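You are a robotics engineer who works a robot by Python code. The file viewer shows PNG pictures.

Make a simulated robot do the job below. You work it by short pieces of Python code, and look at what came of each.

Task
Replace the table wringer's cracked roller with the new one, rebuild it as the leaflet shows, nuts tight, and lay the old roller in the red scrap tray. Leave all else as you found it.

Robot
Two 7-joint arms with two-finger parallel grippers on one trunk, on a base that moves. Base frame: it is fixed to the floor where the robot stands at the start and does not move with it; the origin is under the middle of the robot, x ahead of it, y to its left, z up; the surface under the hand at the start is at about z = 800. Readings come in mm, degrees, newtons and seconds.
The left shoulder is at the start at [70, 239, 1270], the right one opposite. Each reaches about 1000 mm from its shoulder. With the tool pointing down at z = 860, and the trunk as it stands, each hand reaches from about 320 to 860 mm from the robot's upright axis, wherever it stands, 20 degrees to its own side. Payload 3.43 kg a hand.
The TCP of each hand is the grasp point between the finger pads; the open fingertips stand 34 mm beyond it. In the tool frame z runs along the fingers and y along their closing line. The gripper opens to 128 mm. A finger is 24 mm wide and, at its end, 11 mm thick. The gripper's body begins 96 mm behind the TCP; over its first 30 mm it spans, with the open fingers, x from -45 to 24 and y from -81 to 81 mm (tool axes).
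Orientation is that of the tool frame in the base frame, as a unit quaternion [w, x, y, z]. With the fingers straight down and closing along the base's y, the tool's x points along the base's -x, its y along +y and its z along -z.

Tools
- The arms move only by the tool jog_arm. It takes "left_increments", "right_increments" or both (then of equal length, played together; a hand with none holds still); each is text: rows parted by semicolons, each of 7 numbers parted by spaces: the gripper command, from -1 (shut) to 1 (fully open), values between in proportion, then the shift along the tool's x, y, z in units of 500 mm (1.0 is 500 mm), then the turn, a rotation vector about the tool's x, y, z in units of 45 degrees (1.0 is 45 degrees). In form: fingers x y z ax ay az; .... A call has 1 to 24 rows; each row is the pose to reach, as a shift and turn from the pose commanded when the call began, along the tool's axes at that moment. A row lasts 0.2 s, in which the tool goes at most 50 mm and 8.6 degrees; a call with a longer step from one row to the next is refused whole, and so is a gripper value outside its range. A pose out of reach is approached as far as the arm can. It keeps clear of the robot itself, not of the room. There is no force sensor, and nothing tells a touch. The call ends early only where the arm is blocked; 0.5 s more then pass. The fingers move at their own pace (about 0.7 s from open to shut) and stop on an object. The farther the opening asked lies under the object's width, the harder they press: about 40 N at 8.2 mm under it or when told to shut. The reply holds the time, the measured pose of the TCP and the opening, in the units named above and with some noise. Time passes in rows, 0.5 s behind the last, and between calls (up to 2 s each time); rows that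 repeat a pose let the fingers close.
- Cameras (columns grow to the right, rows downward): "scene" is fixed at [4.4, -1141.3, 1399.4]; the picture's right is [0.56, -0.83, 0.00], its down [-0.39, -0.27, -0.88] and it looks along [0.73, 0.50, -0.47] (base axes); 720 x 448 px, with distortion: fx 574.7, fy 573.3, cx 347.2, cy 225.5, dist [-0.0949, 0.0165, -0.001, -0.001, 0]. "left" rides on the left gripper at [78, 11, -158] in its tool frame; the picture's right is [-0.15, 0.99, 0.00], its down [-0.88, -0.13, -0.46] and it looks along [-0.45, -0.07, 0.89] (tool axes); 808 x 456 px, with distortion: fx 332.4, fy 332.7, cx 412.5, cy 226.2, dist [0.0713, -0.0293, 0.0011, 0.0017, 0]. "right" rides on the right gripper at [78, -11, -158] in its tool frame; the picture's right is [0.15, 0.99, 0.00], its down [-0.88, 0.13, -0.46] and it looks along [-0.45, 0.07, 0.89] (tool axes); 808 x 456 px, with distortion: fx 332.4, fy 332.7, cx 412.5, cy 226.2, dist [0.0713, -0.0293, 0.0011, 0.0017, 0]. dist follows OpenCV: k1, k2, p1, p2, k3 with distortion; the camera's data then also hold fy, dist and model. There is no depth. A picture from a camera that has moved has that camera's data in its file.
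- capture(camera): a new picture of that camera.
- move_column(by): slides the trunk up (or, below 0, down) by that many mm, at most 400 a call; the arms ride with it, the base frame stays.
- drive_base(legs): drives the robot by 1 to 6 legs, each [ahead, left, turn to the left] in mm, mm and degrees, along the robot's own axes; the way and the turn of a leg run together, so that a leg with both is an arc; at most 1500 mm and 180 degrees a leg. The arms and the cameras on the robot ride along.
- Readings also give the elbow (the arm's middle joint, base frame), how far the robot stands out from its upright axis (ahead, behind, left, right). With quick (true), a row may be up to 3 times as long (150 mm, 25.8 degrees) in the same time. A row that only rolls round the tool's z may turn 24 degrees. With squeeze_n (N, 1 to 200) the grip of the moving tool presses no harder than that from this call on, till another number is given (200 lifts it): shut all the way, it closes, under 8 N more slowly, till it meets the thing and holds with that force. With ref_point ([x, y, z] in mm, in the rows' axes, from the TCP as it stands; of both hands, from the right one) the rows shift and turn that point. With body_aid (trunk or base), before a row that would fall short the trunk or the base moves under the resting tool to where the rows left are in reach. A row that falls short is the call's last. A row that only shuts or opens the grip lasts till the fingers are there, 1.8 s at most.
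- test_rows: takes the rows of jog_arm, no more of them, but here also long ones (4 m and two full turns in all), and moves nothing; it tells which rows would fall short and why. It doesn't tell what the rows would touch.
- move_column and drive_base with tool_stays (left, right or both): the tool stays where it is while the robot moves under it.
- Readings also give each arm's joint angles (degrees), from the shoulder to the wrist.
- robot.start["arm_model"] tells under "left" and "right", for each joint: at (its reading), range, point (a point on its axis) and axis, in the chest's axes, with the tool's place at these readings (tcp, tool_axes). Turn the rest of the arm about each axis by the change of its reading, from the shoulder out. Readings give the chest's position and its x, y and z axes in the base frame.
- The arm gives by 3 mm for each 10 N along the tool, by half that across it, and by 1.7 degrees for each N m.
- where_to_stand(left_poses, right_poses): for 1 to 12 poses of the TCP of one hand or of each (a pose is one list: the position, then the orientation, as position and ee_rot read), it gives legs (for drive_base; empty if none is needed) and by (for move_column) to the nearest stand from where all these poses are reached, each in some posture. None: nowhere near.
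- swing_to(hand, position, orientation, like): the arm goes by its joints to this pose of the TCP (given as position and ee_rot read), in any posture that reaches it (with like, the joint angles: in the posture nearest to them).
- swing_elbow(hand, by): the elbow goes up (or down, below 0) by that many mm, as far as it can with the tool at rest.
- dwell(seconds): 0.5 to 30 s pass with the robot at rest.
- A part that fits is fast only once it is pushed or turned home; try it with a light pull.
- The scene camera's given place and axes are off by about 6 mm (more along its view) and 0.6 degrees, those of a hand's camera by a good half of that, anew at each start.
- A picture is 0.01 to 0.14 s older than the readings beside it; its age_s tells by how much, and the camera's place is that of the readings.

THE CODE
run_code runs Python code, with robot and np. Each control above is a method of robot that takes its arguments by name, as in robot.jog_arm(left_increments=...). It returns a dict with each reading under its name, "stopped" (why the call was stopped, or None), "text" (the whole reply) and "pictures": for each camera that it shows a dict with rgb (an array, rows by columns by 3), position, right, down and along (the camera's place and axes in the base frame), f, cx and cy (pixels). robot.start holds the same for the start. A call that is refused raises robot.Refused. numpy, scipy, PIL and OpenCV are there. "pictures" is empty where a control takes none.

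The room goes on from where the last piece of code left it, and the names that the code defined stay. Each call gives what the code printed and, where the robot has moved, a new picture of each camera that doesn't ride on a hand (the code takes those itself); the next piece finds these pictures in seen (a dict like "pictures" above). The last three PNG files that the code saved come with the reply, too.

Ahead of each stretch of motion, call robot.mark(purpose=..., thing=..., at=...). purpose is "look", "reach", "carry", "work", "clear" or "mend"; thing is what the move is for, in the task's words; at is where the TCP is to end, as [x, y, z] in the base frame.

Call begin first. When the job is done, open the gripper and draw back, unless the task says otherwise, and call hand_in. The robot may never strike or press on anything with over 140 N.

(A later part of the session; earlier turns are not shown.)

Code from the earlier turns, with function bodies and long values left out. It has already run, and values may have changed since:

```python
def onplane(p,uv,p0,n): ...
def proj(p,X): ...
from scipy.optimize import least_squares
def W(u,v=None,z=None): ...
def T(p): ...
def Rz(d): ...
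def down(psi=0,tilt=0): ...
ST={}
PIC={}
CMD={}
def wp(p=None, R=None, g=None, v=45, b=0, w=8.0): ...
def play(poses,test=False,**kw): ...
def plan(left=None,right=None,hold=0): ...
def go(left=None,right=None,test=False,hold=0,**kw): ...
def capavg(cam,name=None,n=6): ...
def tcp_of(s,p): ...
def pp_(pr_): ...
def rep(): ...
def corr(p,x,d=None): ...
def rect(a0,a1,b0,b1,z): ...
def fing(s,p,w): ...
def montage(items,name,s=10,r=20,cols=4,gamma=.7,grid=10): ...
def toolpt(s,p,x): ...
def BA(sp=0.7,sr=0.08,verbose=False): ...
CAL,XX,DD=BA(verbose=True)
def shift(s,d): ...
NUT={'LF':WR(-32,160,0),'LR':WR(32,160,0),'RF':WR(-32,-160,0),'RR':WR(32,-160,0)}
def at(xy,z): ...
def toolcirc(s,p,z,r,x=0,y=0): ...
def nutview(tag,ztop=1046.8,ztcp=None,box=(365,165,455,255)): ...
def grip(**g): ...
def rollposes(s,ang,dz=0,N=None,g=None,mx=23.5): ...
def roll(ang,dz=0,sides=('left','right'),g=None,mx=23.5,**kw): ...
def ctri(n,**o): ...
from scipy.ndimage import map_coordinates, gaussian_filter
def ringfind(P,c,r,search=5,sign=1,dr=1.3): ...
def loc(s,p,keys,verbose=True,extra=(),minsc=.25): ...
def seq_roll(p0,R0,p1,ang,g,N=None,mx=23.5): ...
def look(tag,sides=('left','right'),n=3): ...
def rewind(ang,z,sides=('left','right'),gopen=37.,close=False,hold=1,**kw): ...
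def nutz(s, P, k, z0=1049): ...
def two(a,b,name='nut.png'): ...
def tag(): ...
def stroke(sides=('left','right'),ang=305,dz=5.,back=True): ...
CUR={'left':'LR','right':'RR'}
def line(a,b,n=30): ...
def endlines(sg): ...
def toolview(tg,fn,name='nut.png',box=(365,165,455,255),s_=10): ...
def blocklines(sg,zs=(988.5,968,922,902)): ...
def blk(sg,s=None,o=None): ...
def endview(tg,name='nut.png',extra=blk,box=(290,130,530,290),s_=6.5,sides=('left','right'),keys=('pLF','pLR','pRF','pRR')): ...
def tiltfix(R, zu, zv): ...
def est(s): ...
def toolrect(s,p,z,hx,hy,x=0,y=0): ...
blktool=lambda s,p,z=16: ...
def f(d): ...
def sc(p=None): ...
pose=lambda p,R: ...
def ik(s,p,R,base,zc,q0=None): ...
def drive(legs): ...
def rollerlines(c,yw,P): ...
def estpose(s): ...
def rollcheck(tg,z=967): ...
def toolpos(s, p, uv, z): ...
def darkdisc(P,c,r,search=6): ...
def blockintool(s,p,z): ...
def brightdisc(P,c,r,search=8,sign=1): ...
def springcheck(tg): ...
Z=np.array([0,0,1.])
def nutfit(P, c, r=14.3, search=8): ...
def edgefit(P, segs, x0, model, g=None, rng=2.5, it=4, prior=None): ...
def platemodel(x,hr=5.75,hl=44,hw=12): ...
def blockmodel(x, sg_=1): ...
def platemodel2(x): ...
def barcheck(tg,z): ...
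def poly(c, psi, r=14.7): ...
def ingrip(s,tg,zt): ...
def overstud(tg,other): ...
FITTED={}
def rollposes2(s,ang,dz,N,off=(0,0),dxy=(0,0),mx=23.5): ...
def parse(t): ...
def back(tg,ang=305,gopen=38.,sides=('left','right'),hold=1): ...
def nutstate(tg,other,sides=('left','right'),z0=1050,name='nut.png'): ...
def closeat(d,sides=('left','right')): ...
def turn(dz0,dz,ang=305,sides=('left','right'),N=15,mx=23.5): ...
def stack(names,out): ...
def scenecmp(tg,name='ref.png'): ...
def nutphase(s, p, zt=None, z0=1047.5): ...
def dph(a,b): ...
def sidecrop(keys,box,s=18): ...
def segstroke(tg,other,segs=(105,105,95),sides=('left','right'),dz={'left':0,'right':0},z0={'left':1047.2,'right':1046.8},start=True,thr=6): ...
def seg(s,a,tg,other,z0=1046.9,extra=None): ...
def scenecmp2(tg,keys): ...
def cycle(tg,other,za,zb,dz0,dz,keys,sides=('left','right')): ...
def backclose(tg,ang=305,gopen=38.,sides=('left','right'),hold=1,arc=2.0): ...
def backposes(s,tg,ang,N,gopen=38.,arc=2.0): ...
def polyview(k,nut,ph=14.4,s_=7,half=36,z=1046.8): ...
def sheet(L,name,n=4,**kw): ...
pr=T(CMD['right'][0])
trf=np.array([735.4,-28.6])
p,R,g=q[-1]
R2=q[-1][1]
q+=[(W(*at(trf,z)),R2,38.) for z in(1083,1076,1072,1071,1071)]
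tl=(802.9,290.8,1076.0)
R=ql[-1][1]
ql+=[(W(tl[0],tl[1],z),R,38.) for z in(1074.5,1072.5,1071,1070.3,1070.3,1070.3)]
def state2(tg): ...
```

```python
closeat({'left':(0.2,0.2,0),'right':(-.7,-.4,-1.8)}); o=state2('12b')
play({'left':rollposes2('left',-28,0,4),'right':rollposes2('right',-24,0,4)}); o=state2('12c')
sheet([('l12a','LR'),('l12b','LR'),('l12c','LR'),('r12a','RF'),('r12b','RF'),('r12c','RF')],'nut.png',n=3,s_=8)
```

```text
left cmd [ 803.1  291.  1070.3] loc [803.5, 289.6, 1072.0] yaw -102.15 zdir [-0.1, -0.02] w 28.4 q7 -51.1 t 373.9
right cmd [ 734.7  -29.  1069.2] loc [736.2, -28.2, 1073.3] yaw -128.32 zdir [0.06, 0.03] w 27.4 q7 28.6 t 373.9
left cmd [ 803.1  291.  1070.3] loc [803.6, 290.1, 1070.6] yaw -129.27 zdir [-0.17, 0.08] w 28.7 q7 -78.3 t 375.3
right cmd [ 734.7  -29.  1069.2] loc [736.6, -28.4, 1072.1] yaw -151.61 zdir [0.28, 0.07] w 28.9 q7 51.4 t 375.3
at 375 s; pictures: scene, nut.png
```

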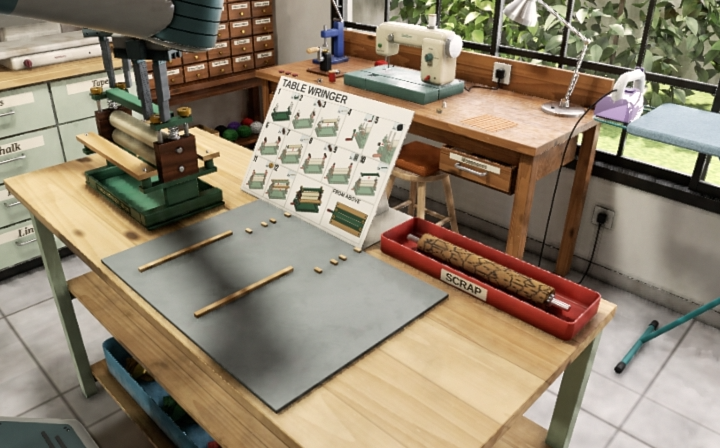

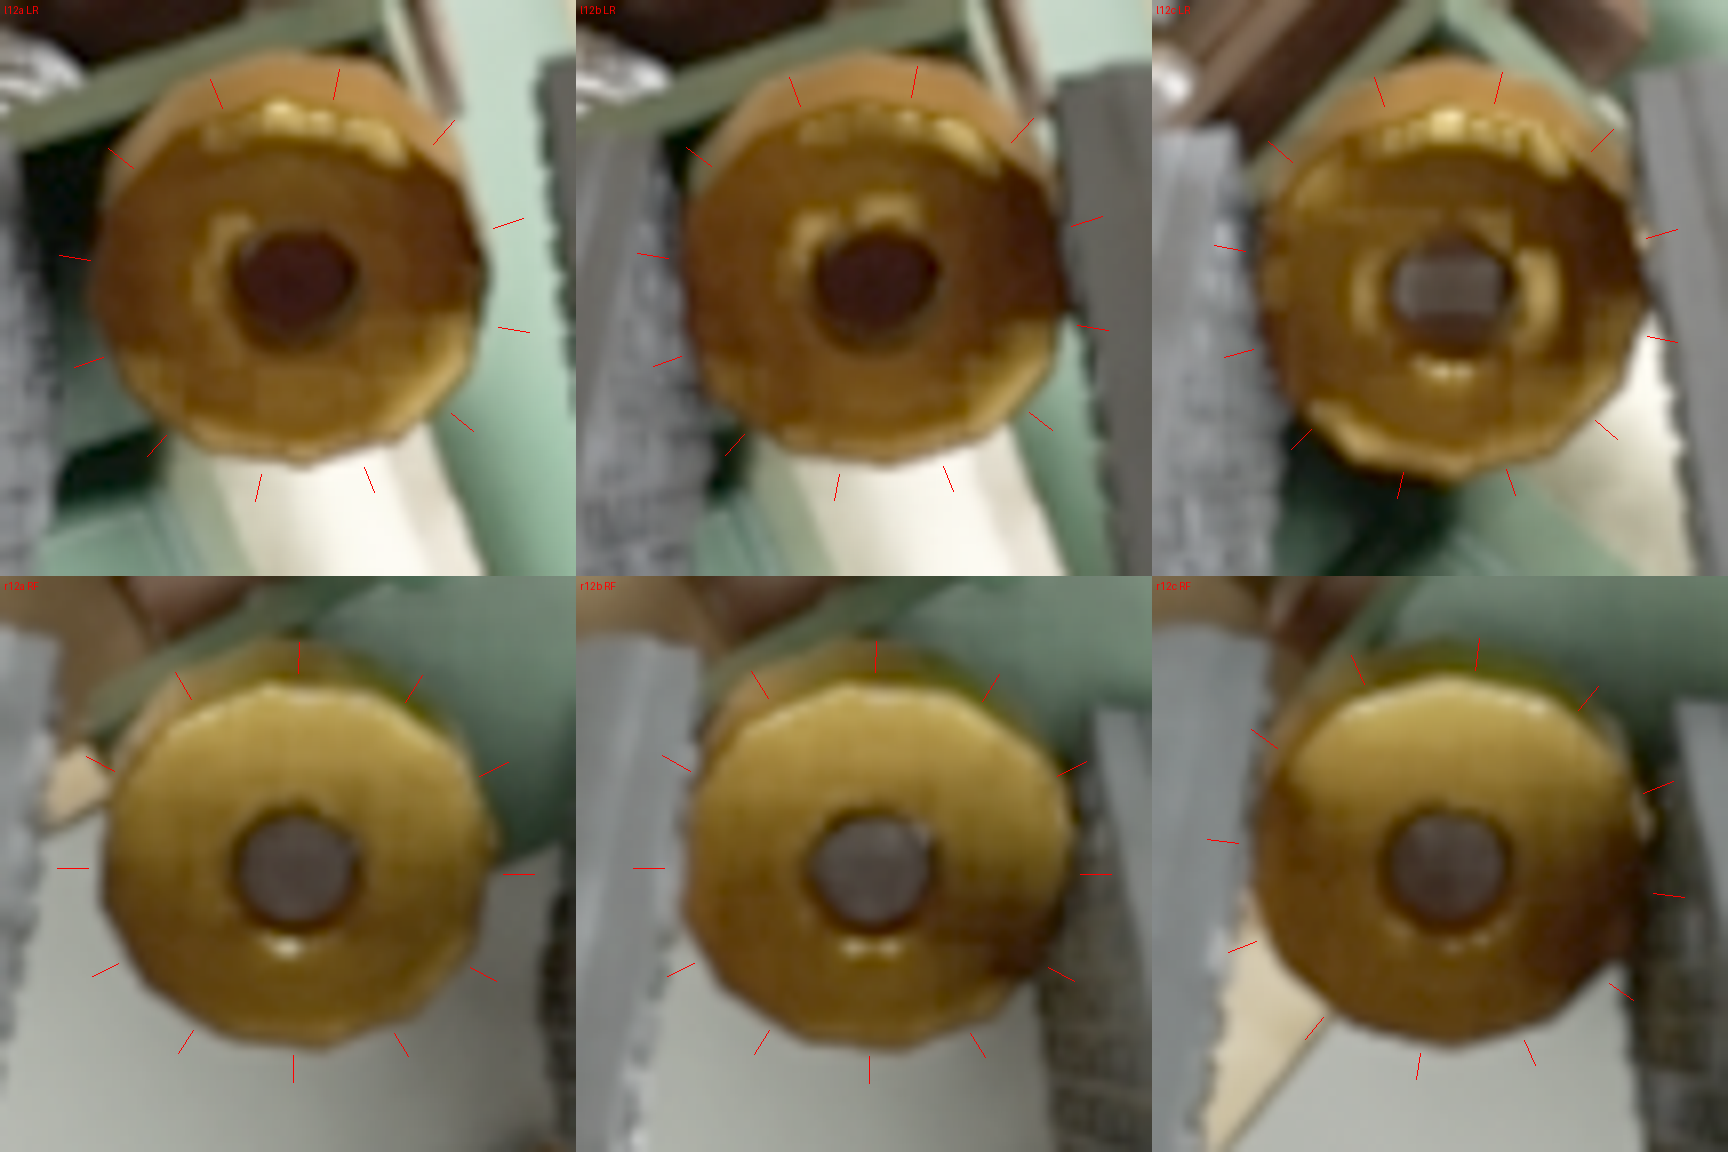

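```python
def studdepth(k,nut,z=1046.8,ret=False):
    p=PIC[k]; P=corr(p,CAL[k[0]]); c=at(NUT[nut],z); uv,sc_=ringfind(P,c,4.6,search=7)
    if uv is None or sc_<.5: return None
    c=T(onplane(P,uv,W(c),Z)); cam=T(P['position']); d=cam-c; tn=np.linalg.norm(d[:2])/d[2]; e=d[:2]/np.linalg.norm(d[:2])
    g=p['rgb'].astype(float)@np.array([.3,.59,.11]); th=np.radians(np.arange(0,360,5)); U=np.stack([np.cos(th),np.sin(th)],1)
    def prof(rs):
        X=np.concatenate([c[None,None,:2]+rs[None,:,None]*U[:,None,:],np.full((len(th),len(rs),1),z)],-1)
        q=proj(P,W(X.reshape(-1,3))); return map_coordinates(g,[q[:,1],q[:,0]],order=3,mode='nearest').reshape(len(th),-1)
    rs=np.arange(1,8,.02); I=prof(rs); inner=I[:,(rs>1)&(rs<2.3)].mean(1); outer=I[:,(rs>6.8)].mean(1)
    m=(rs>3.2)&(rs<6); i0=np.argmin(np.where(m,I,1e9),1); r2=[];r3=[]
    for j,i in enumerate(i0):
        lo=I[j,i]; a=np.where(I[j,:i]>.5*(lo+inner[j]))[0]; b=np.where(I[j,i:]>.5*(lo+outer[j]))[0]
        r2.append(rs[a[-1]] if len(a) else np.nan); r3.append(rs[i+b[0]] if len(b) else np.nan)
    def cfit(r):
        r=np.array(r); ok=np.isfinite(r); A=np.c_[np.ones(len(th)),U][ok]; return np.linalg.lstsq(A,r[ok],rcond=None)[0]
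    f2,f3=cfit(r2),cfit(r3)
    # outline of the top face, on the half away from the camera
    rs=np.arange(12.5,16.5,.02); I=np.log(prof(rs)+10); D=np.abs(I[:,20:]-I[:,:-20]); rr=rs[10:-10]; w=np.clip(D-.6*D.max(1)[:,None],0,None); r1=(w*rr).sum(1)/w.sum(1)
    ok=(U@e<.25)&(D.max(1)>.03); best=None
    for ph in np.arange(0,30,1.):
        mm=1/np.cos(np.radians((np.degrees(th)-ph+15)%30-15)); r=least_squares(lambda x:(r1-14.3*mm-x[0]-U@x[1:])[ok],[0,0,0],loss='cauchy',f_scale=.1)
        if best is None or r.cost<best[0]: best=(r.cost,ph,r.x)
    f1=best[2]
    print('%-6s %s yaw %4.0f tan %.2f | stud r %.2f rim r %.2f contrast %3.0f | depth(stud-rim) %.2f side %.2f | ph %2.0f apoth %.2f depth(stud-outline) %.2f'%(k,nut,np.degrees(np.arctan2(*(-T(tcp_of('left' if k[0]=='l' else 'right',p)[1][:,0]))[1::-1])),tn,f2[0],f3[0],inner.mean(),(f2[1:]-f3[1:])@e/tn,np.cross(e,f2[1:]-f3[1:]),best[1],14.3+f1[0],(f2[1:]-f1[1:])@e/tn))
import warnings; warnings.simplefilter('ignore')
print('original RR'); [studdepth('r%d'%i,'RR') for i in range(5,21)]
print('now RF'); [studdepth(k,'RF') for k in ['r6d','r6e','r6f','r6g','r7a','r8a','r8d','r9a','r10_a','r10_b','r11b','r11c']]
print('original LR'); [studdepth('l%d'%i,'LR') for i in range(4,21) if 'l%d'%i in PIC]
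print('now LF'); [studdepth(k,'LF') for k in ['l6d','l6e','l6f','l7a','l8d','l9a','l10_a','l11a','l12a','l12b','l12c']]
print('now RR'); [studdepth(k,'RR') for k in ['r12a','r12b','r12c']];
```

```text
pth(stud-outline) 2.29
r7     RR yaw -162 tan 0.18 | stud r 4.07 rim r 5.46 contrast 202 | depth(stud-rim) 0.73 side 0.05 | ph 13 apoth 13.76 depth(stud-outline) 1.56
r8     RR yaw -162 tan 0.18 | stud r 4.08 rim r 5.48 contrast 208 | depth(stud-rim) 0.61 side 0.02 | ph 13 apoth 13.76 depth(stud-outline) 1.73
r9     RR yaw   66 tan 0.61 | stud r 4.00 rim r 5.50 contrast 195 | depth(stud-rim) 0.58 side -0.00 | ph 17 apoth 14.40 depth(stud-outline) 1.21
r10    RR yaw   98 tan 0.49 | stud r 4.11 rim r 5.55 contrast 196 | depth(stud-rim) 0.74 side -0.01 | ph 13 apoth 13.71 depth(stud-outline) 2.60
r11    RR yaw   65 tan 0.62 | stud r 4.03 rim r 5.54 contrast 184 | depth(stud-rim) 0.55 side 0.06 | ph 16 apoth 14.17 depth(stud-outline) 1.67
r12    RR yaw  116 tan 0.37 | stud r 4.03 rim r 5.54 contrast 216 | depth(stud-rim) 0.73 side 0.03 | ph 13 apoth 13.81 depth(stud-outline) 1.47
r13    RR yaw  116 tan 0.37 | stud r 4.03 rim r 5.53 contrast 217 | depth(stud-rim) 0.74 side -0.04 | ph 12 apoth 13.68 depth(stud-outline) 1.93
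r14    RR yaw   61 tan 0.62 | stud r 3.99 rim r 5.53 contrast 178 | depth(stud-rim) 0.58 side 0.02 | ph 17 apoth 14.39 depth(stud-outline) 1.17
r15    RR yaw  116 tan 0.36 | stud r 4.07 rim r 5.57 contrast 210 | depth(stud-rim) 0.72 side 0.00 | ph 12 apoth 13.76 depth(stud-outline) 1.69
r16    RR yaw   61 tan 0.63 | stud r 4.03 rim r 5.53 contrast 186 | depth(stud-rim) 0.66 side 0.01 | ph 17 apoth 14.15 depth(stud-outline) 1.82
r17    RR yaw  116 tan 0.36 | stud r 4.10 rim r 5.58 contrast 218 | depth(stud-rim) 0.73 side 0.04 | ph 17 apoth 13.69 depth(stud-outline) 2.58
r18    RR yaw   61 tan 0.60 | stud r 4.02 rim r 5.52 contrast 187 | depth(stud-rim) 0.56 side 0.04 | ph 17 apoth 13.61 depth(stud-outline) 2.81
r19    RR yaw   61 tan 0.56 | stud r 4.01 rim r 5.58 contrast 187 | depth(stud-rim) 0.49 side 0.01 | ph 19 apoth 13.75 depth(stud-outline) 2.50
r20    RR yaw   61 tan 0.56 | stud r 4.02 rim r 5.58 contrast 193 | depth(stud-rim) 0.49 side 0.01 | ph 13 apoth 14.57 depth(stud-outline) 1.28
now RF
r6d    RF yaw   51 tan 0.35 | stud r 4.03 rim r 5.51 contrast 203 | depth(stud-rim) -0.02 side -0.11 | ph 16 apoth 13.84 depth(stud-outline) 0.46
r6e    RF yaw   51 tan 0.38 | stud r 4.07 rim r 5.50 contrast 211 | depth(stud-rim) -0.03 side -0.03 | ph 18 apoth 14.16 depth(stud-outline) 0.09
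r6f    RF yaw   51 tan 0.38 | stud r 4.07 rim r 5.49 contrast 205 | depth(stud-rim) -0.03 side -0.04 | ph 18 apoth 14.15 depth(stud-outline) 0.11
r6g    RF yaw  106 tan 0.64 | stud r 3.94 rim r 5.45 contrast 162 | depth(stud-rim) -0.01 side 0.01 | ph 24 apoth 14.51 depth(stud-outline) 0.22
r7a    RF yaw   51 tan 0.38 | stud r 4.05 rim r 5.50 contrast 207 | depth(stud-rim) -0.06 side -0.05 | ph 23 apoth 13.97 depth(stud-outline) 0.45
r8a    RF yaw   51 tan 0.38 | stud r 4.05 rim r 5.48 contrast 220 | depth(stud-rim) 0.06 side 0.02 | ph 24 apoth 14.09 depth(stud-outline) 0.26
r8d    RF yaw   51 tan 0.38 | stud r 4.06 rim r 5.49 contrast 212 | depth(stud-rim) 0.02 side -0.07 | ph 23 apoth 14.03 depth(stud-outline) 0.39
r9a    RF yaw   51 tan 0.38 | stud r 4.04 rim r 5.47 contrast 197 | depth(stud-rim) 0.01 side -0.02 | ph 26 apoth 14.02 depth(stud-outline) 0.32
r10_a  RF yaw   51 tan 0.38 | stud r 4.05 rim r 5.50 contrast 205 | depth(stud-rim) 0.23 side 0.03 | ph 23 apoth 14.15 depth(stud-outline) 0.40
r10_b  RF yaw  106 tan 0.66 | stud r 3.94 rim r 5.43 contrast 166 | depth(stud-rim) 0.14 side 0.05 | ph 23 apoth 14.38 depth(stud-outline) 0.51
r11b   RF yaw  104 tan 0.67 | stud r 3.90 rim r 5.41 contrast 161 | depth(stud-rim) 0.29 side 0.02 | ph 23 apoth 14.52 depth(stud-outline) 0.47
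r11c   RF yaw  104 tan 0.67 | stud r 3.97 rim r 5.58 contrast 161 | depth(stud-rim) 0.16 side -0.24 | ph 23 apoth 14.57 depth(stud-outline) 0.56
original LR
l4     LR yaw  148 tan 0.24 | stud r 4.10 rim r 5.47 contrast 254 | depth(stud-rim) 0.43 side 0.03 | ph 14 apoth 13.74 depth(stud-outline) 2.68
l6     LR yaw  140 tan 0.32 | stud r 4.06 rim r 5.48 contrast 238 | depth(stud-rim) 0.62 side -0.03 | ph 16 apoth 13.95 depth(stud-outline) 2.49
l7     LR yaw -121 tan 0.32 | stud r 4.13 rim r 5.52 contrast 255 | depth(stud-rim) 0.90 side -0.14 | ph 13 apoth 13.78 depth(stud-outline) 1.15
l8     LR yaw -120 tan 0.34 | stud r 4.14 rim r 5.52 contrast 255 | depth(stud-rim) 0.82 side -0.07 | ph 13 apoth 13.84 depth(stud-outline) 1.23
l9     LR yaw  108 tan 0.49 | stud r 4.12 rim r 5.53 contrast 187 | depth(stud-rim) 0.64 side 0.06 | ph 16 apoth 14.24 depth(stud-outline) 2.20
l10    LR yaw  140 tan 0.32 | stud r 4.09 rim r 5.49 contrast 233 | depth(stud-rim) 0.52 side 0.01 | ph 16 apoth 14.00 depth(stud-outline) 2.31
l11    LR yaw  108 tan 0.49 | stud r 4.14 rim r 5.52 contrast 194 | depth(stud-rim) 0.72 side 0.07 | ph 17 apoth 14.27 depth(stud-outline) 2.07
l12    LR yaw  158 tan 0.22 | stud r 4.08 rim r 5.49 contrast 252 | depth(stud-rim) 0.60 side 0.02 | ph 17 apoth 13.93 depth(stud-outline) 2.03
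l13    LR yaw  158 tan 0.22 | stud r 4.10 rim r 5.51 contrast 255 | depth(stud-rim) 0.64 side -0.01 | ph 16 apoth 13.94 depth(stud-outline) 2.20
l14    LR yaw  103 tan 0.52 | stud r 4.11 rim r 5.50 contrast 164 | depth(stud-rim) 0.66 side 0.10 | ph 17 apoth 14.08 depth(stud-outline) 2.25
l15    LR yaw  158 tan 0.21 | stud r 4.08 rim r 5.49 contrast 255 | depth(stud-rim) 0.65 side -0.02 | ph 17 apoth 13.90 depth(stud-outline) 2.15
l16    LR yaw  103 tan 0.51 | stud r 4.12 rim r 5.52 contrast 178 | depth(stud-rim) 0.65 side 0.05 | ph 18 apoth 14.18 depth(stud-outline) 2.01
l17    LR yaw  158 tan 0.21 | stud r 4.06 rim r 5.49 contrast 250 | depth(stud-rim) 0.66 side -0.04 | ph 17 apoth 13.90 depth(stud-outline) 2.08
l18    LR yaw  103 tan 0.51 | stud r 4.12 rim r 5.52 contrast 172 | depth(stud-rim) 0.65 side 0.09 | ph 18 apoth 14.18 depth(stud-outline) 2.17
l19    LR yaw  103 tan 0.46 | stud r 4.14 rim r 5.56 contrast 196 | depth(stud-rim) 0.57 side 0.10 | ph 18 apoth 14.20 depth(stud-outline) 2.08
l20    LR yaw  103 tan 0.46 | stud r 4.14 rim r 5.56 contrast 195 | depth(stud-rim) 0.58 side 0.10 | ph 18 apoth 14.21 depth(stud-outline) 2.06
now LF
l6d    LF yaw  103 tan 0.53 | stud r 4.01 rim r 5.44 contrast 105 | depth(stud-rim) 0.44 side 0.02 | ph 17 apoth 14.23 depth(stud-outline) 1.33
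l6e    LF yaw  103 tan 0.55 | stud r 3.94 rim r 5.40 contrast  89 | depth(stud-rim) 0.39 side 0.09 | ph 17 apoth 14.15 depth(stud-outline) 1.36
l6f    LF yaw  103 tan 0.55 | stud r 3.98 rim r 5.41 contrast  93 | depth(stud-rim) 0.38 side 0.07 | ph 17 apoth 14.24 depth(stud-outline) 1.25
l7a    LF yaw  103 tan 0.56 | stud r 3.83 rim r 5.33 contrast  88 | depth(stud-rim) 0.47 side 0.13 | ph 17 apoth 14.12 depth(stud-outline) 1.27
l8d    LF yaw  103 tan 0.56 | stud r 3.84 rim r 5.34 contrast  88 | depth(stud-rim) 0.42 side 0.19 | ph 16 apoth 14.14 depth(stud-outline) 1.30
l9a    LF yaw  103 tan 0.56 | stud r 3.88 rim r 5.39 contrast  85 | depth(stud-rim) 0.53 side 0.17 | ph 17 apoth 14.18 depth(stud-outline) 1.38
l10_a  LF yaw  103 tan 0.57 | stud r 3.84 rim r 5.36 contrast  84 | depth(stud-rim) 0.44 side 0.06 | ph 17 apoth 14.22 depth(stud-outline) 1.21
l11a   LF yaw  103 tan 0.57 | stud r 3.84 rim r 5.36 contrast  86 | depth(stud-rim) 0.46 side 0.11 | ph 17 apoth 14.23 depth(stud-outline) 1.16
l12a   LF yaw -102 tan 0.65 | stud r 3.94 rim r 5.38 contrast 145 | depth(stud-rim) 0.49 side -0.07 | ph 18 apoth 14.43 depth(stud-outline) 1.10
l12b   LF yaw -102 tan 0.65 | stud r 3.93 rim r 5.42 contrast 139 | depth(stud-rim) 0.41 side -0.03 | ph 17 apoth 14.16 depth(stud-outline) 1.49
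now RR
r12a   RR yaw -128 tan 0.40 | stud r 4.11 rim r 5.40 contrast 182 | depth(stud-rim) 0.85 side -0.05 | ph 21 apoth 14.33 depth(stud-outline) 0.47
r12b   RR yaw -128 tan 0.40 | stud r 4.09 rim r 5.43 contrast 182 | depth(stud-rim) 0.72 side 0.02 | ph 21 apoth 14.31 depth(stud-outline) 0.67
r12c   RR yaw -152 tan 0.26 | stud r 4.07 rim r 5.45 contrast 198 | depth(stud-rim) 0.74 side 0.04 | ph 19 apoth 13.90 depth(stud-outline) 0.85
at 375 s; pictures: none, as the robot has not moved
```

```python
a=sidecrop(['s1','s7','s9','s11'],(144,106,170,134)); b=sidecrop(['s1','s7','s9','s11'],(85,78,111,106)); a.save('/tmp/a.jpg'); b.save('/tmp/b.jpg'); stack(['/tmp/a.jpg','/tmp/b.jpg'],'ref.png')
sheet([('r6','RR'),('r13','RR'),('r14','RR'),('r7a','RF'),('r10_a','RF'),('r12b','RR')],'nut.png',n=3,s_=8)
for k in ['l2','l3','l4','r2','r3','r4','r5']:
    for n in ('F','R'):
        try: studdepth(k,k[0].upper()+n)
        except Exception as e: pass
```

```text
l2     LF yaw  -85 tan 0.28 | stud r 3.70 rim r 5.59 contrast 158 | depth(stud-rim) 0.08 side -0.23 | ph 13 apoth 14.17 depth(stud-outline) 1.60
l2     LR yaw  -85 tan 0.25 | stud r 4.11 rim r 5.76 contrast 250 | depth(stud-rim) 0.78 side -0.04 | ph 13 apoth 14.34 depth(stud-outline) -1.31
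l3     LF yaw -170 tan 0.38 | stud r 3.74 rim r 5.36 contrast  42 | depth(stud-rim) 0.67 side -0.06 | ph 14 apoth 14.24 depth(stud-outline) 1.33
l3     LR yaw -170 tan 0.11 | stud r 4.14 rim r 5.58 contrast 254 | depth(stud-rim) 0.32 side 0.03 | ph 15 apoth 14.13 depth(stud-outline) -0.08
l4     LF yaw  148 tan 0.38 | stud r 3.61 rim r 5.30 contrast  39 | depth(stud-rim) 1.58 side 0.36 | ph 14 apoth 14.21 depth(stud-outline) 2.33
l4     LR yaw  148 tan 0.24 | stud r 4.10 rim r 5.47 contrast 254 | depth(stud-rim) 0.43 side 0.03 | ph 14 apoth 13.74 depth(stud-outline) 2.68
r3     RF yaw  -95 tan 0.27 | stud r 4.00 rim r 5.65 contrast 181 | depth(stud-rim) 0.41 side -0.01 | ph 14 apoth 14.24 depth(stud-outline) 0.61
r3     RR yaw  -95 tan 0.28 | stud r 3.95 rim r 5.70 contrast 200 | depth(stud-rim) 0.18 side -0.02 | ph 14 apoth 14.70 depth(stud-outline) -1.39
r4     RR yaw  180 tan 0.10 | stud r 4.06 rim r 5.63 contrast 211 | depth(stud-rim) 0.00 side 0.08 | ph 15 apoth 14.07 depth(stud-outline) 0.21
r5     RF yaw  110 tan 0.37 | stud r 3.51 rim r 5.38 contrast  97 | depth(stud-rim) -0.40 side 0.00 | ph 14 apoth 13.68 depth(stud-outline) 1.09
r5     RR yaw  110 tan 0.35 | stud r 4.08 rim r 5.62 contrast 217 | depth(stud-rim) 0.57 side 0.04 | ph 17 apoth 13.74 depth(stud-outline) 1.79
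at 375 s; pictures: ref.png, nut.png
```

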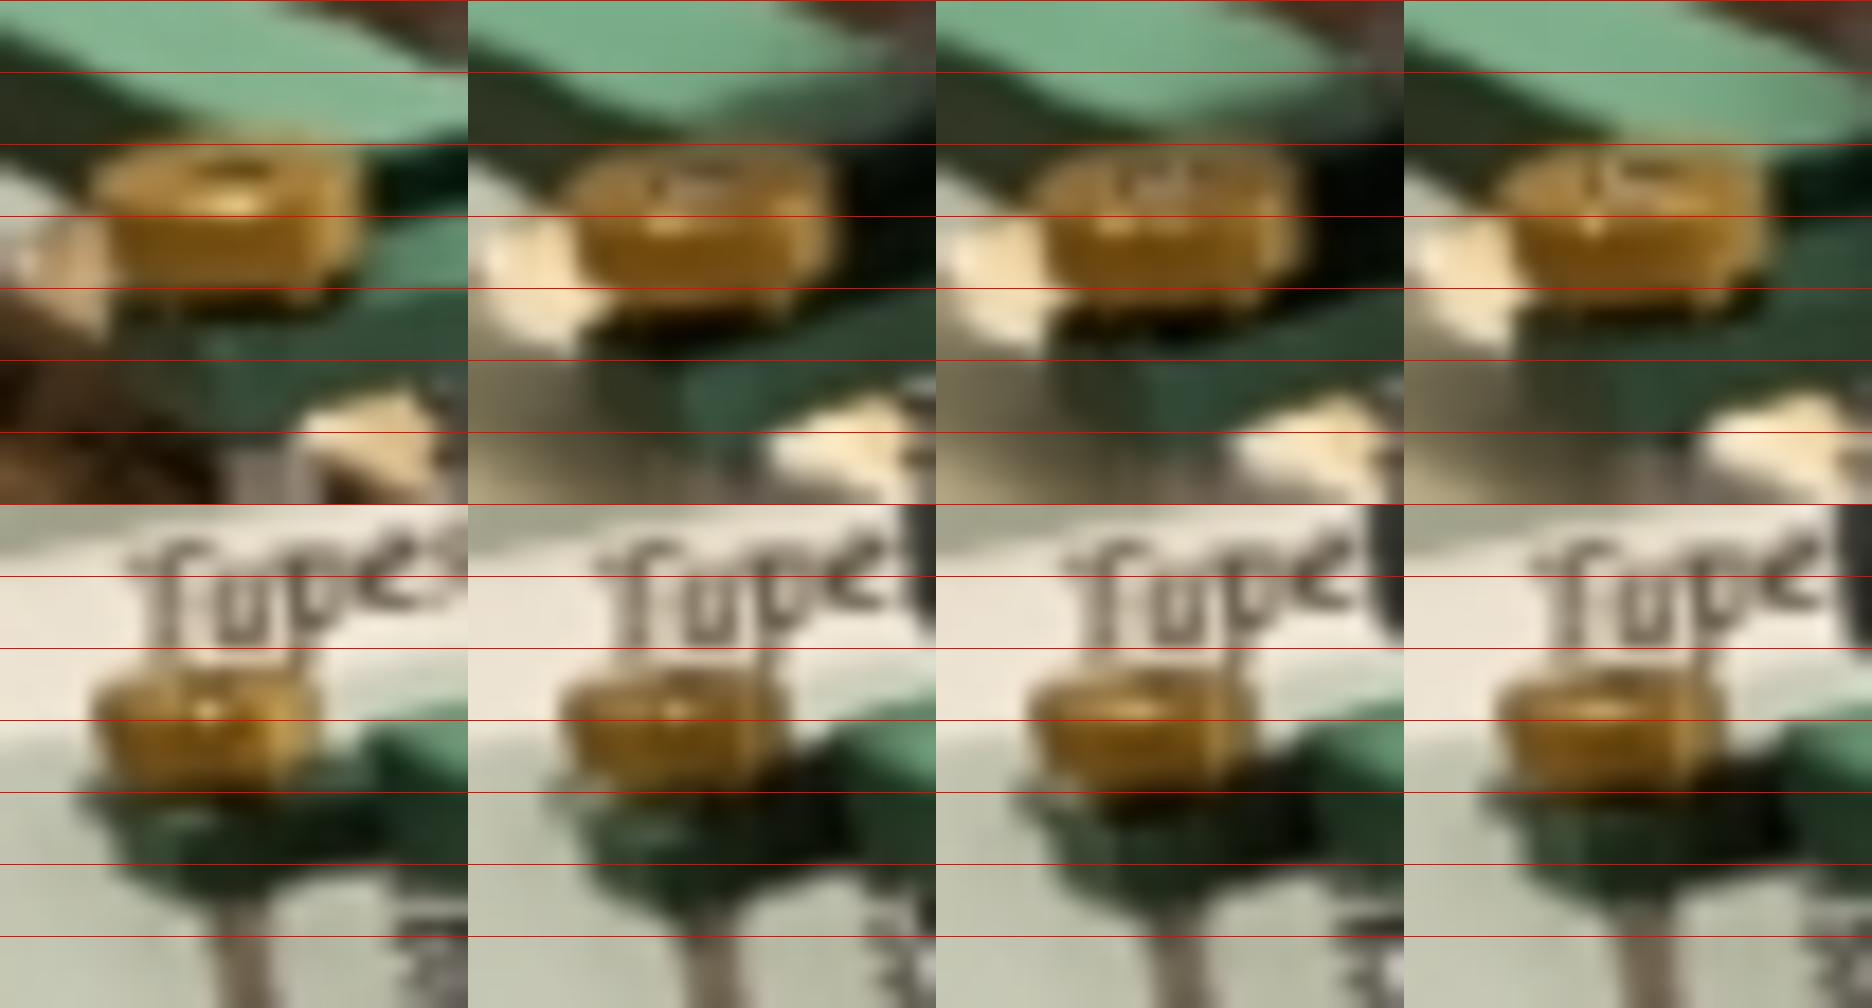

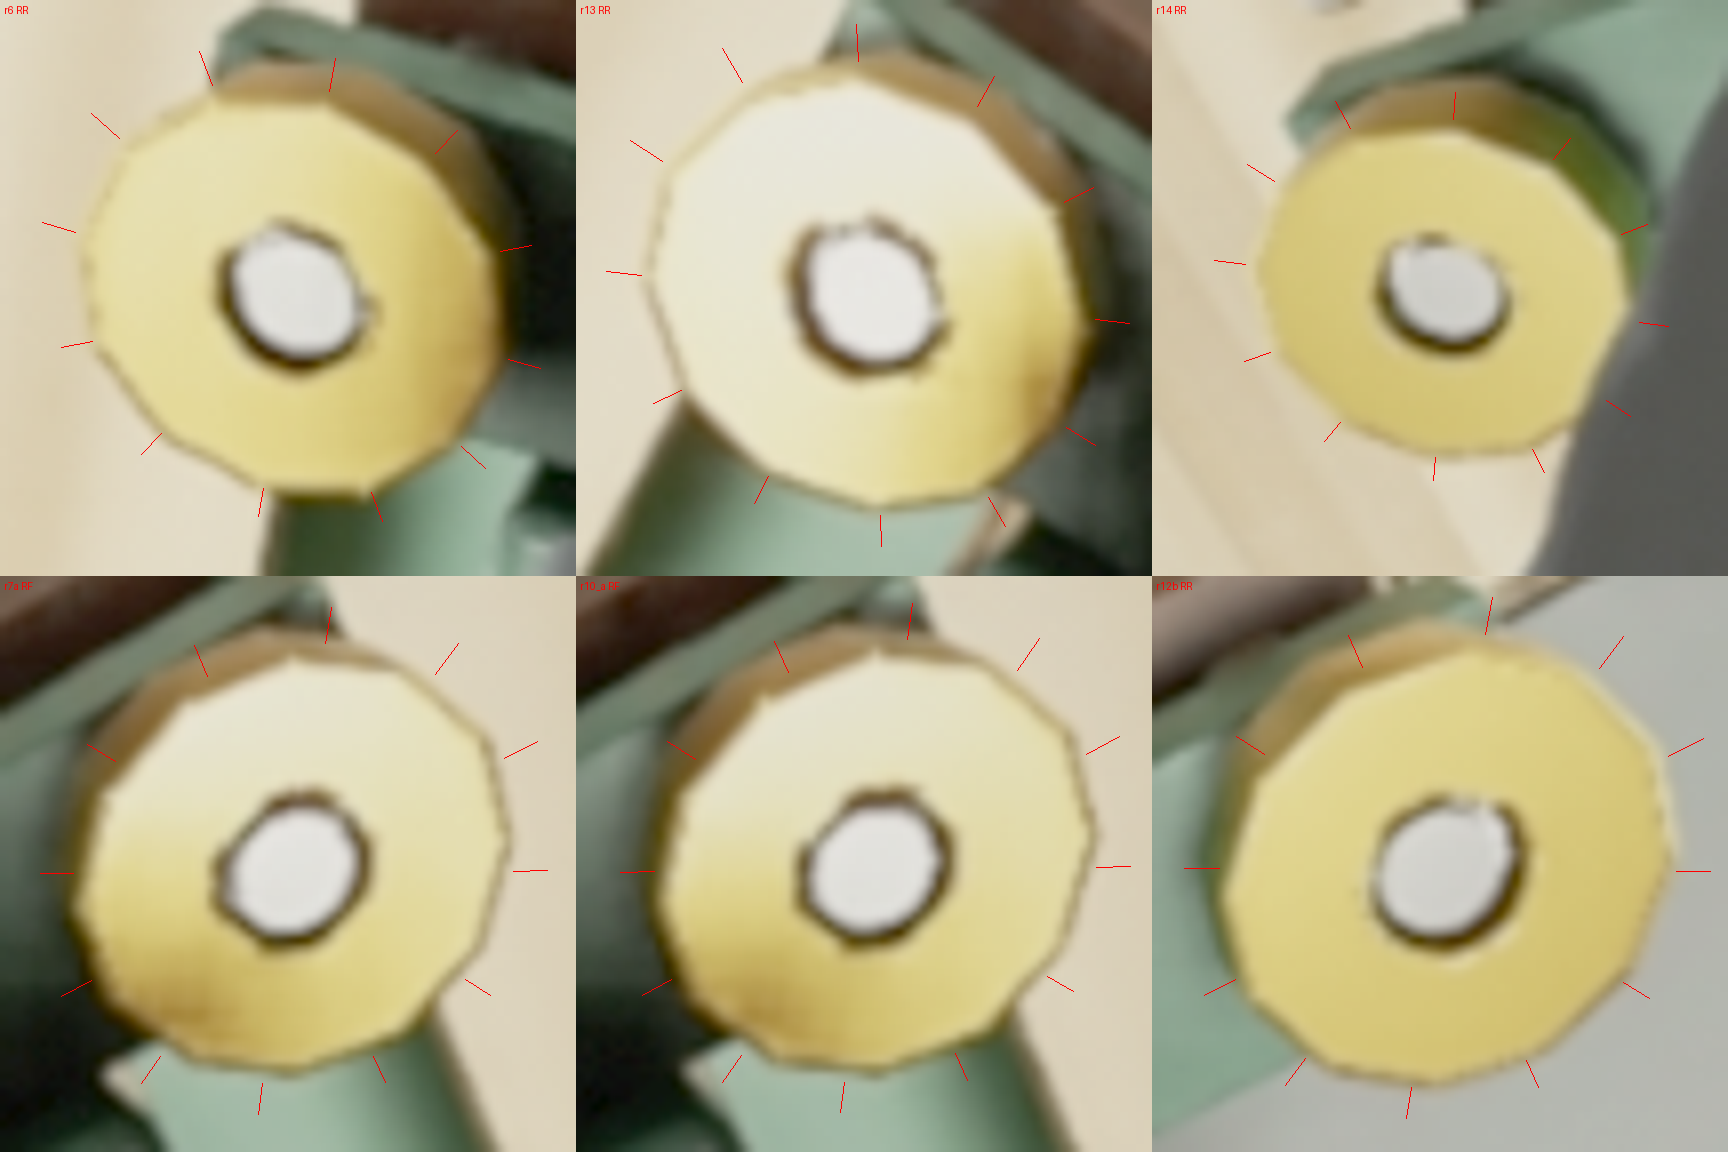

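```python
play({'left':rollposes2('left',-45,0,5),'right':[(CMD['right'][0],CMD['right'][1],40.)]*5}); o=state2('12d')
sheet([('l12a','LR'),('l12c','LR'),('l12d','LR'),('r12a','RF'),('r12c','RF'),('r12d','RF')],'nut.png',n=3,s_=8)
studdepth('r12d','RR'); studdepth('l12d','LF')
```

```text
left cmd [ 803.1  291.  1070.3] loc [804.3, 290.4, 1072.2] yaw -174.25 zdir [-0.14, -0.05] w 28.7 q7 -123.2 t 376.8
right cmd [ 734.7  -29.  1069.2] loc [737.2, -28.5, 1070.4] yaw -152.13 zdir [-0.04, 0.32] w 39.7 q7 51.5 t 376.8
r12d   RR yaw -152 tan 0.26 | stud r 4.08 rim r 5.44 contrast 206 | depth(stud-rim) 0.71 side 0.02 | ph 19 apoth 13.73 depth(stud-outline) 1.61
l12d   LF yaw -174 tan 0.79 | stud r 3.86 rim r 5.40 contrast 152 | depth(stud-rim) 0.55 side 0.07 | ph 18 apoth 14.64 depth(stud-outline) 0.58
at 377 s; pictures: scene, nut.png
```

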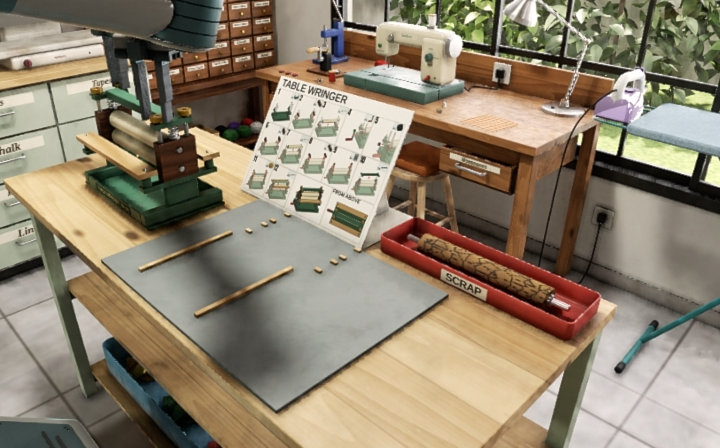

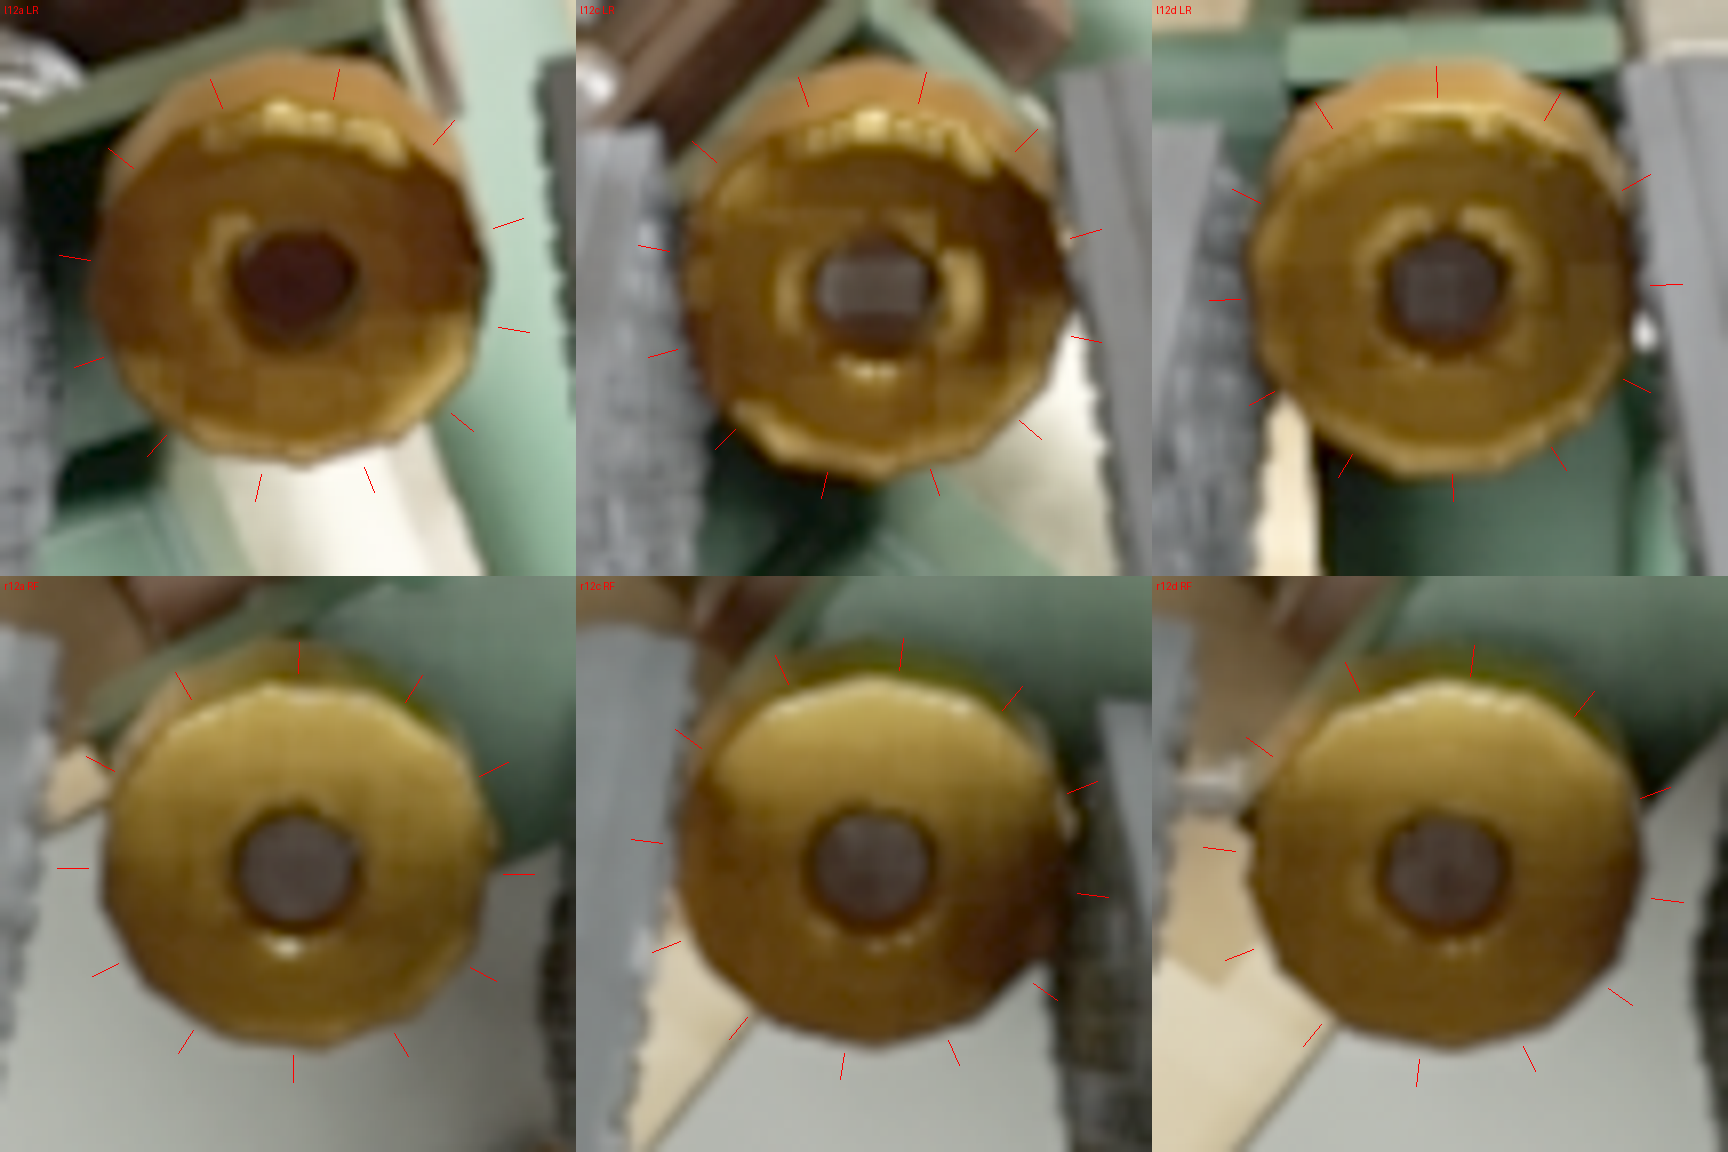

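```python
grip(left=38)
robot.mark(purpose='work',thing='left front nut',at=W(*at(NUT['LF'],1071)).tolist())
pl=T(CMD['left'][0]); pr=T(CMD['right'][0]); tlf=np.array([739.4,290.8])
L=[wp(at(pl,1089),v=12,b=5),wp(at(tlf,1089),down(-182),v=20,b=5),wp(at(tlf,1071.5),v=7)]
R_=[wp(at(pr,1110),v=25,b=15),wp((600,-110,1170),down(-110),g=60,v=35)]
r=go(left=L,right=R_,test=True)
if 'every row is in reach' in r['text']:
    go(left=L,right=R_,hold=1); CUR['left']='LF'
    p=capavg('left','l13a',4); (t,R),Q=loc('left',p,['pLF','pLR','LR'],minsc=.4); rep()
    studdepth('l13a','LR'); sheet([('l13a','LF'),('l13a','LR')],'nut.png',n=2,s_=8,half=50)
```

```text
8 rows: every row is in reach
left loc [740.6, 289.9, 1072.7] yaw 177.72 zdir [-0.09, 0.03] d [ 2.4 -0.5 -0.2] [('LR', np.float64(0.95), [0.0, -0.0])]
left cmd [739.4, 290.8, 1071.5] yaw 178.00 zdir [0.0, 0.0] | cam [738.1, 290.4, 1073.0] yaw 177.72 zdir [-0.11, 0.04] | read [ 740.6  289.4 1071.3] w 37.4 q [78.7, 50.4, -90.5, 109.1, 79.9, -83.6, -123.3]
right cmd [600.0, -110.0, 1170.0] yaw -110.00 zdir [0.0, 0.0] | cam [600.7, -108.6, 1171.8] yaw -110.37 zdir [0.12, 0.23] | read [ 602.6 -109.7 1171.3] w 59.5 q [79.4, 34.3, -78.1, 133.8, -92.6, 100.2, 28.7]
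t 380.4
l13a   LR yaw  178 tan 0.12 | stud r 4.08 rim r 5.53 contrast 255 | depth(stud-rim) 0.96 side 0.04 | ph 29 apoth 13.96 depth(stud-outline) 1.64
at 380 s; pictures: scene, nut.png
```

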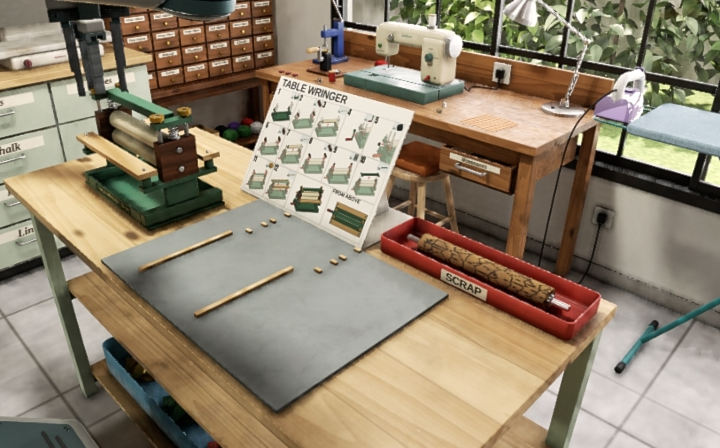

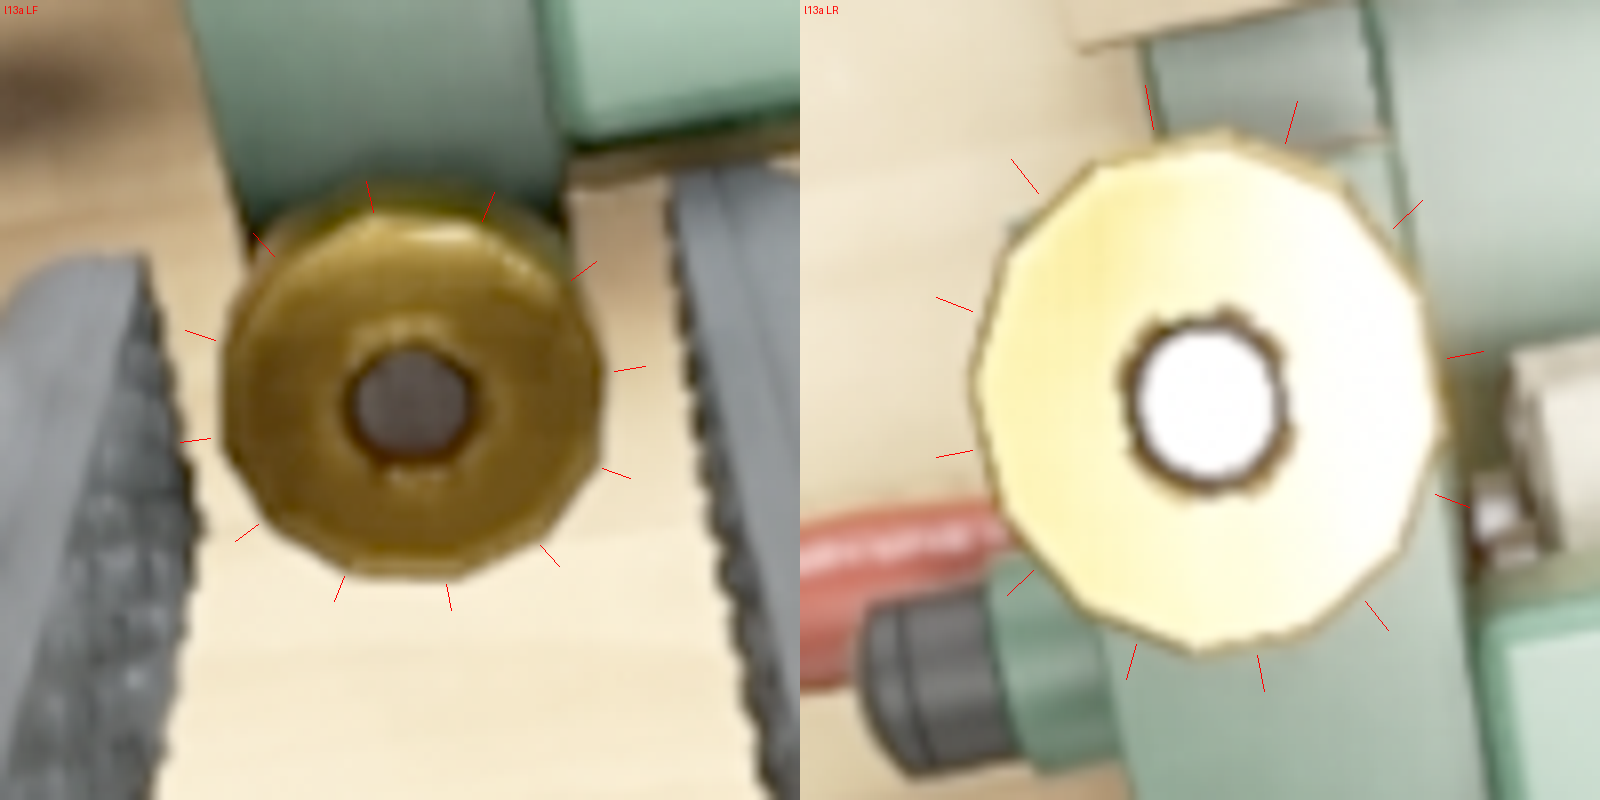

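```python
grip(left=0); w0=ST['left_grip_width']
play({'left':rollposes2('left',-42,0,5)}); rep(); print(w0)
p=capavg('left','l13b',4); studdepth('l13b','LR'); studdepth('l6','LR'); studdepth('l10','LR')
sheet([('l13a','LF'),('l13b','LF'),('l6','LF'),('l13a','LR'),('l13b','LR'),('l6','LR')],'nut.png',n=3,s_=8)
```

```text
left cmd [739.4, 290.8, 1071.5] yaw 136.00 zdir [0.0, 0.0] | cam [739.6, 291.9, 1073.4] yaw 136.14 zdir [-0.02, 0.28] | read [ 741.4  290.2 1072.1] w 28.7 q [81.0, 50.4, -93.1, 109.2, 81.0, -82.6, -164.5]
right cmd [600.0, -110.0, 1170.0] yaw -110.00 zdir [0.0, 0.0] | cam [600.7, -108.2, 1171.7] yaw -110.39 zdir [0.17, 0.17] | read [ 602.5 -109.4 1171.3] w 59.5 q [80.6, 34.4, -78.8, 133.8, -91.9, 99.6, 28.9]
t 382.5
28.7
l13b   LR yaw  136 tan 0.36 | stud r 4.10 rim r 5.50 contrast 234 | depth(stud-rim) 0.68 side -0.03 | ph 29 apoth 13.79 depth(stud-outline) 3.21
l6     LR yaw  140 tan 0.32 | stud r 4.06 rim r 5.48 contrast 238 | depth(stud-rim) 0.62 side -0.03 | ph 16 apoth 13.95 depth(stud-outline) 2.49
l10    LR yaw  140 tan 0.32 | stud r 4.09 rim r 5.49 contrast 233 | depth(stud-rim) 0.52 side 0.01 | ph 16 apoth 14.00 depth(stud-outline) 2.31
at 382 s; pictures: scene, nut.png
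```

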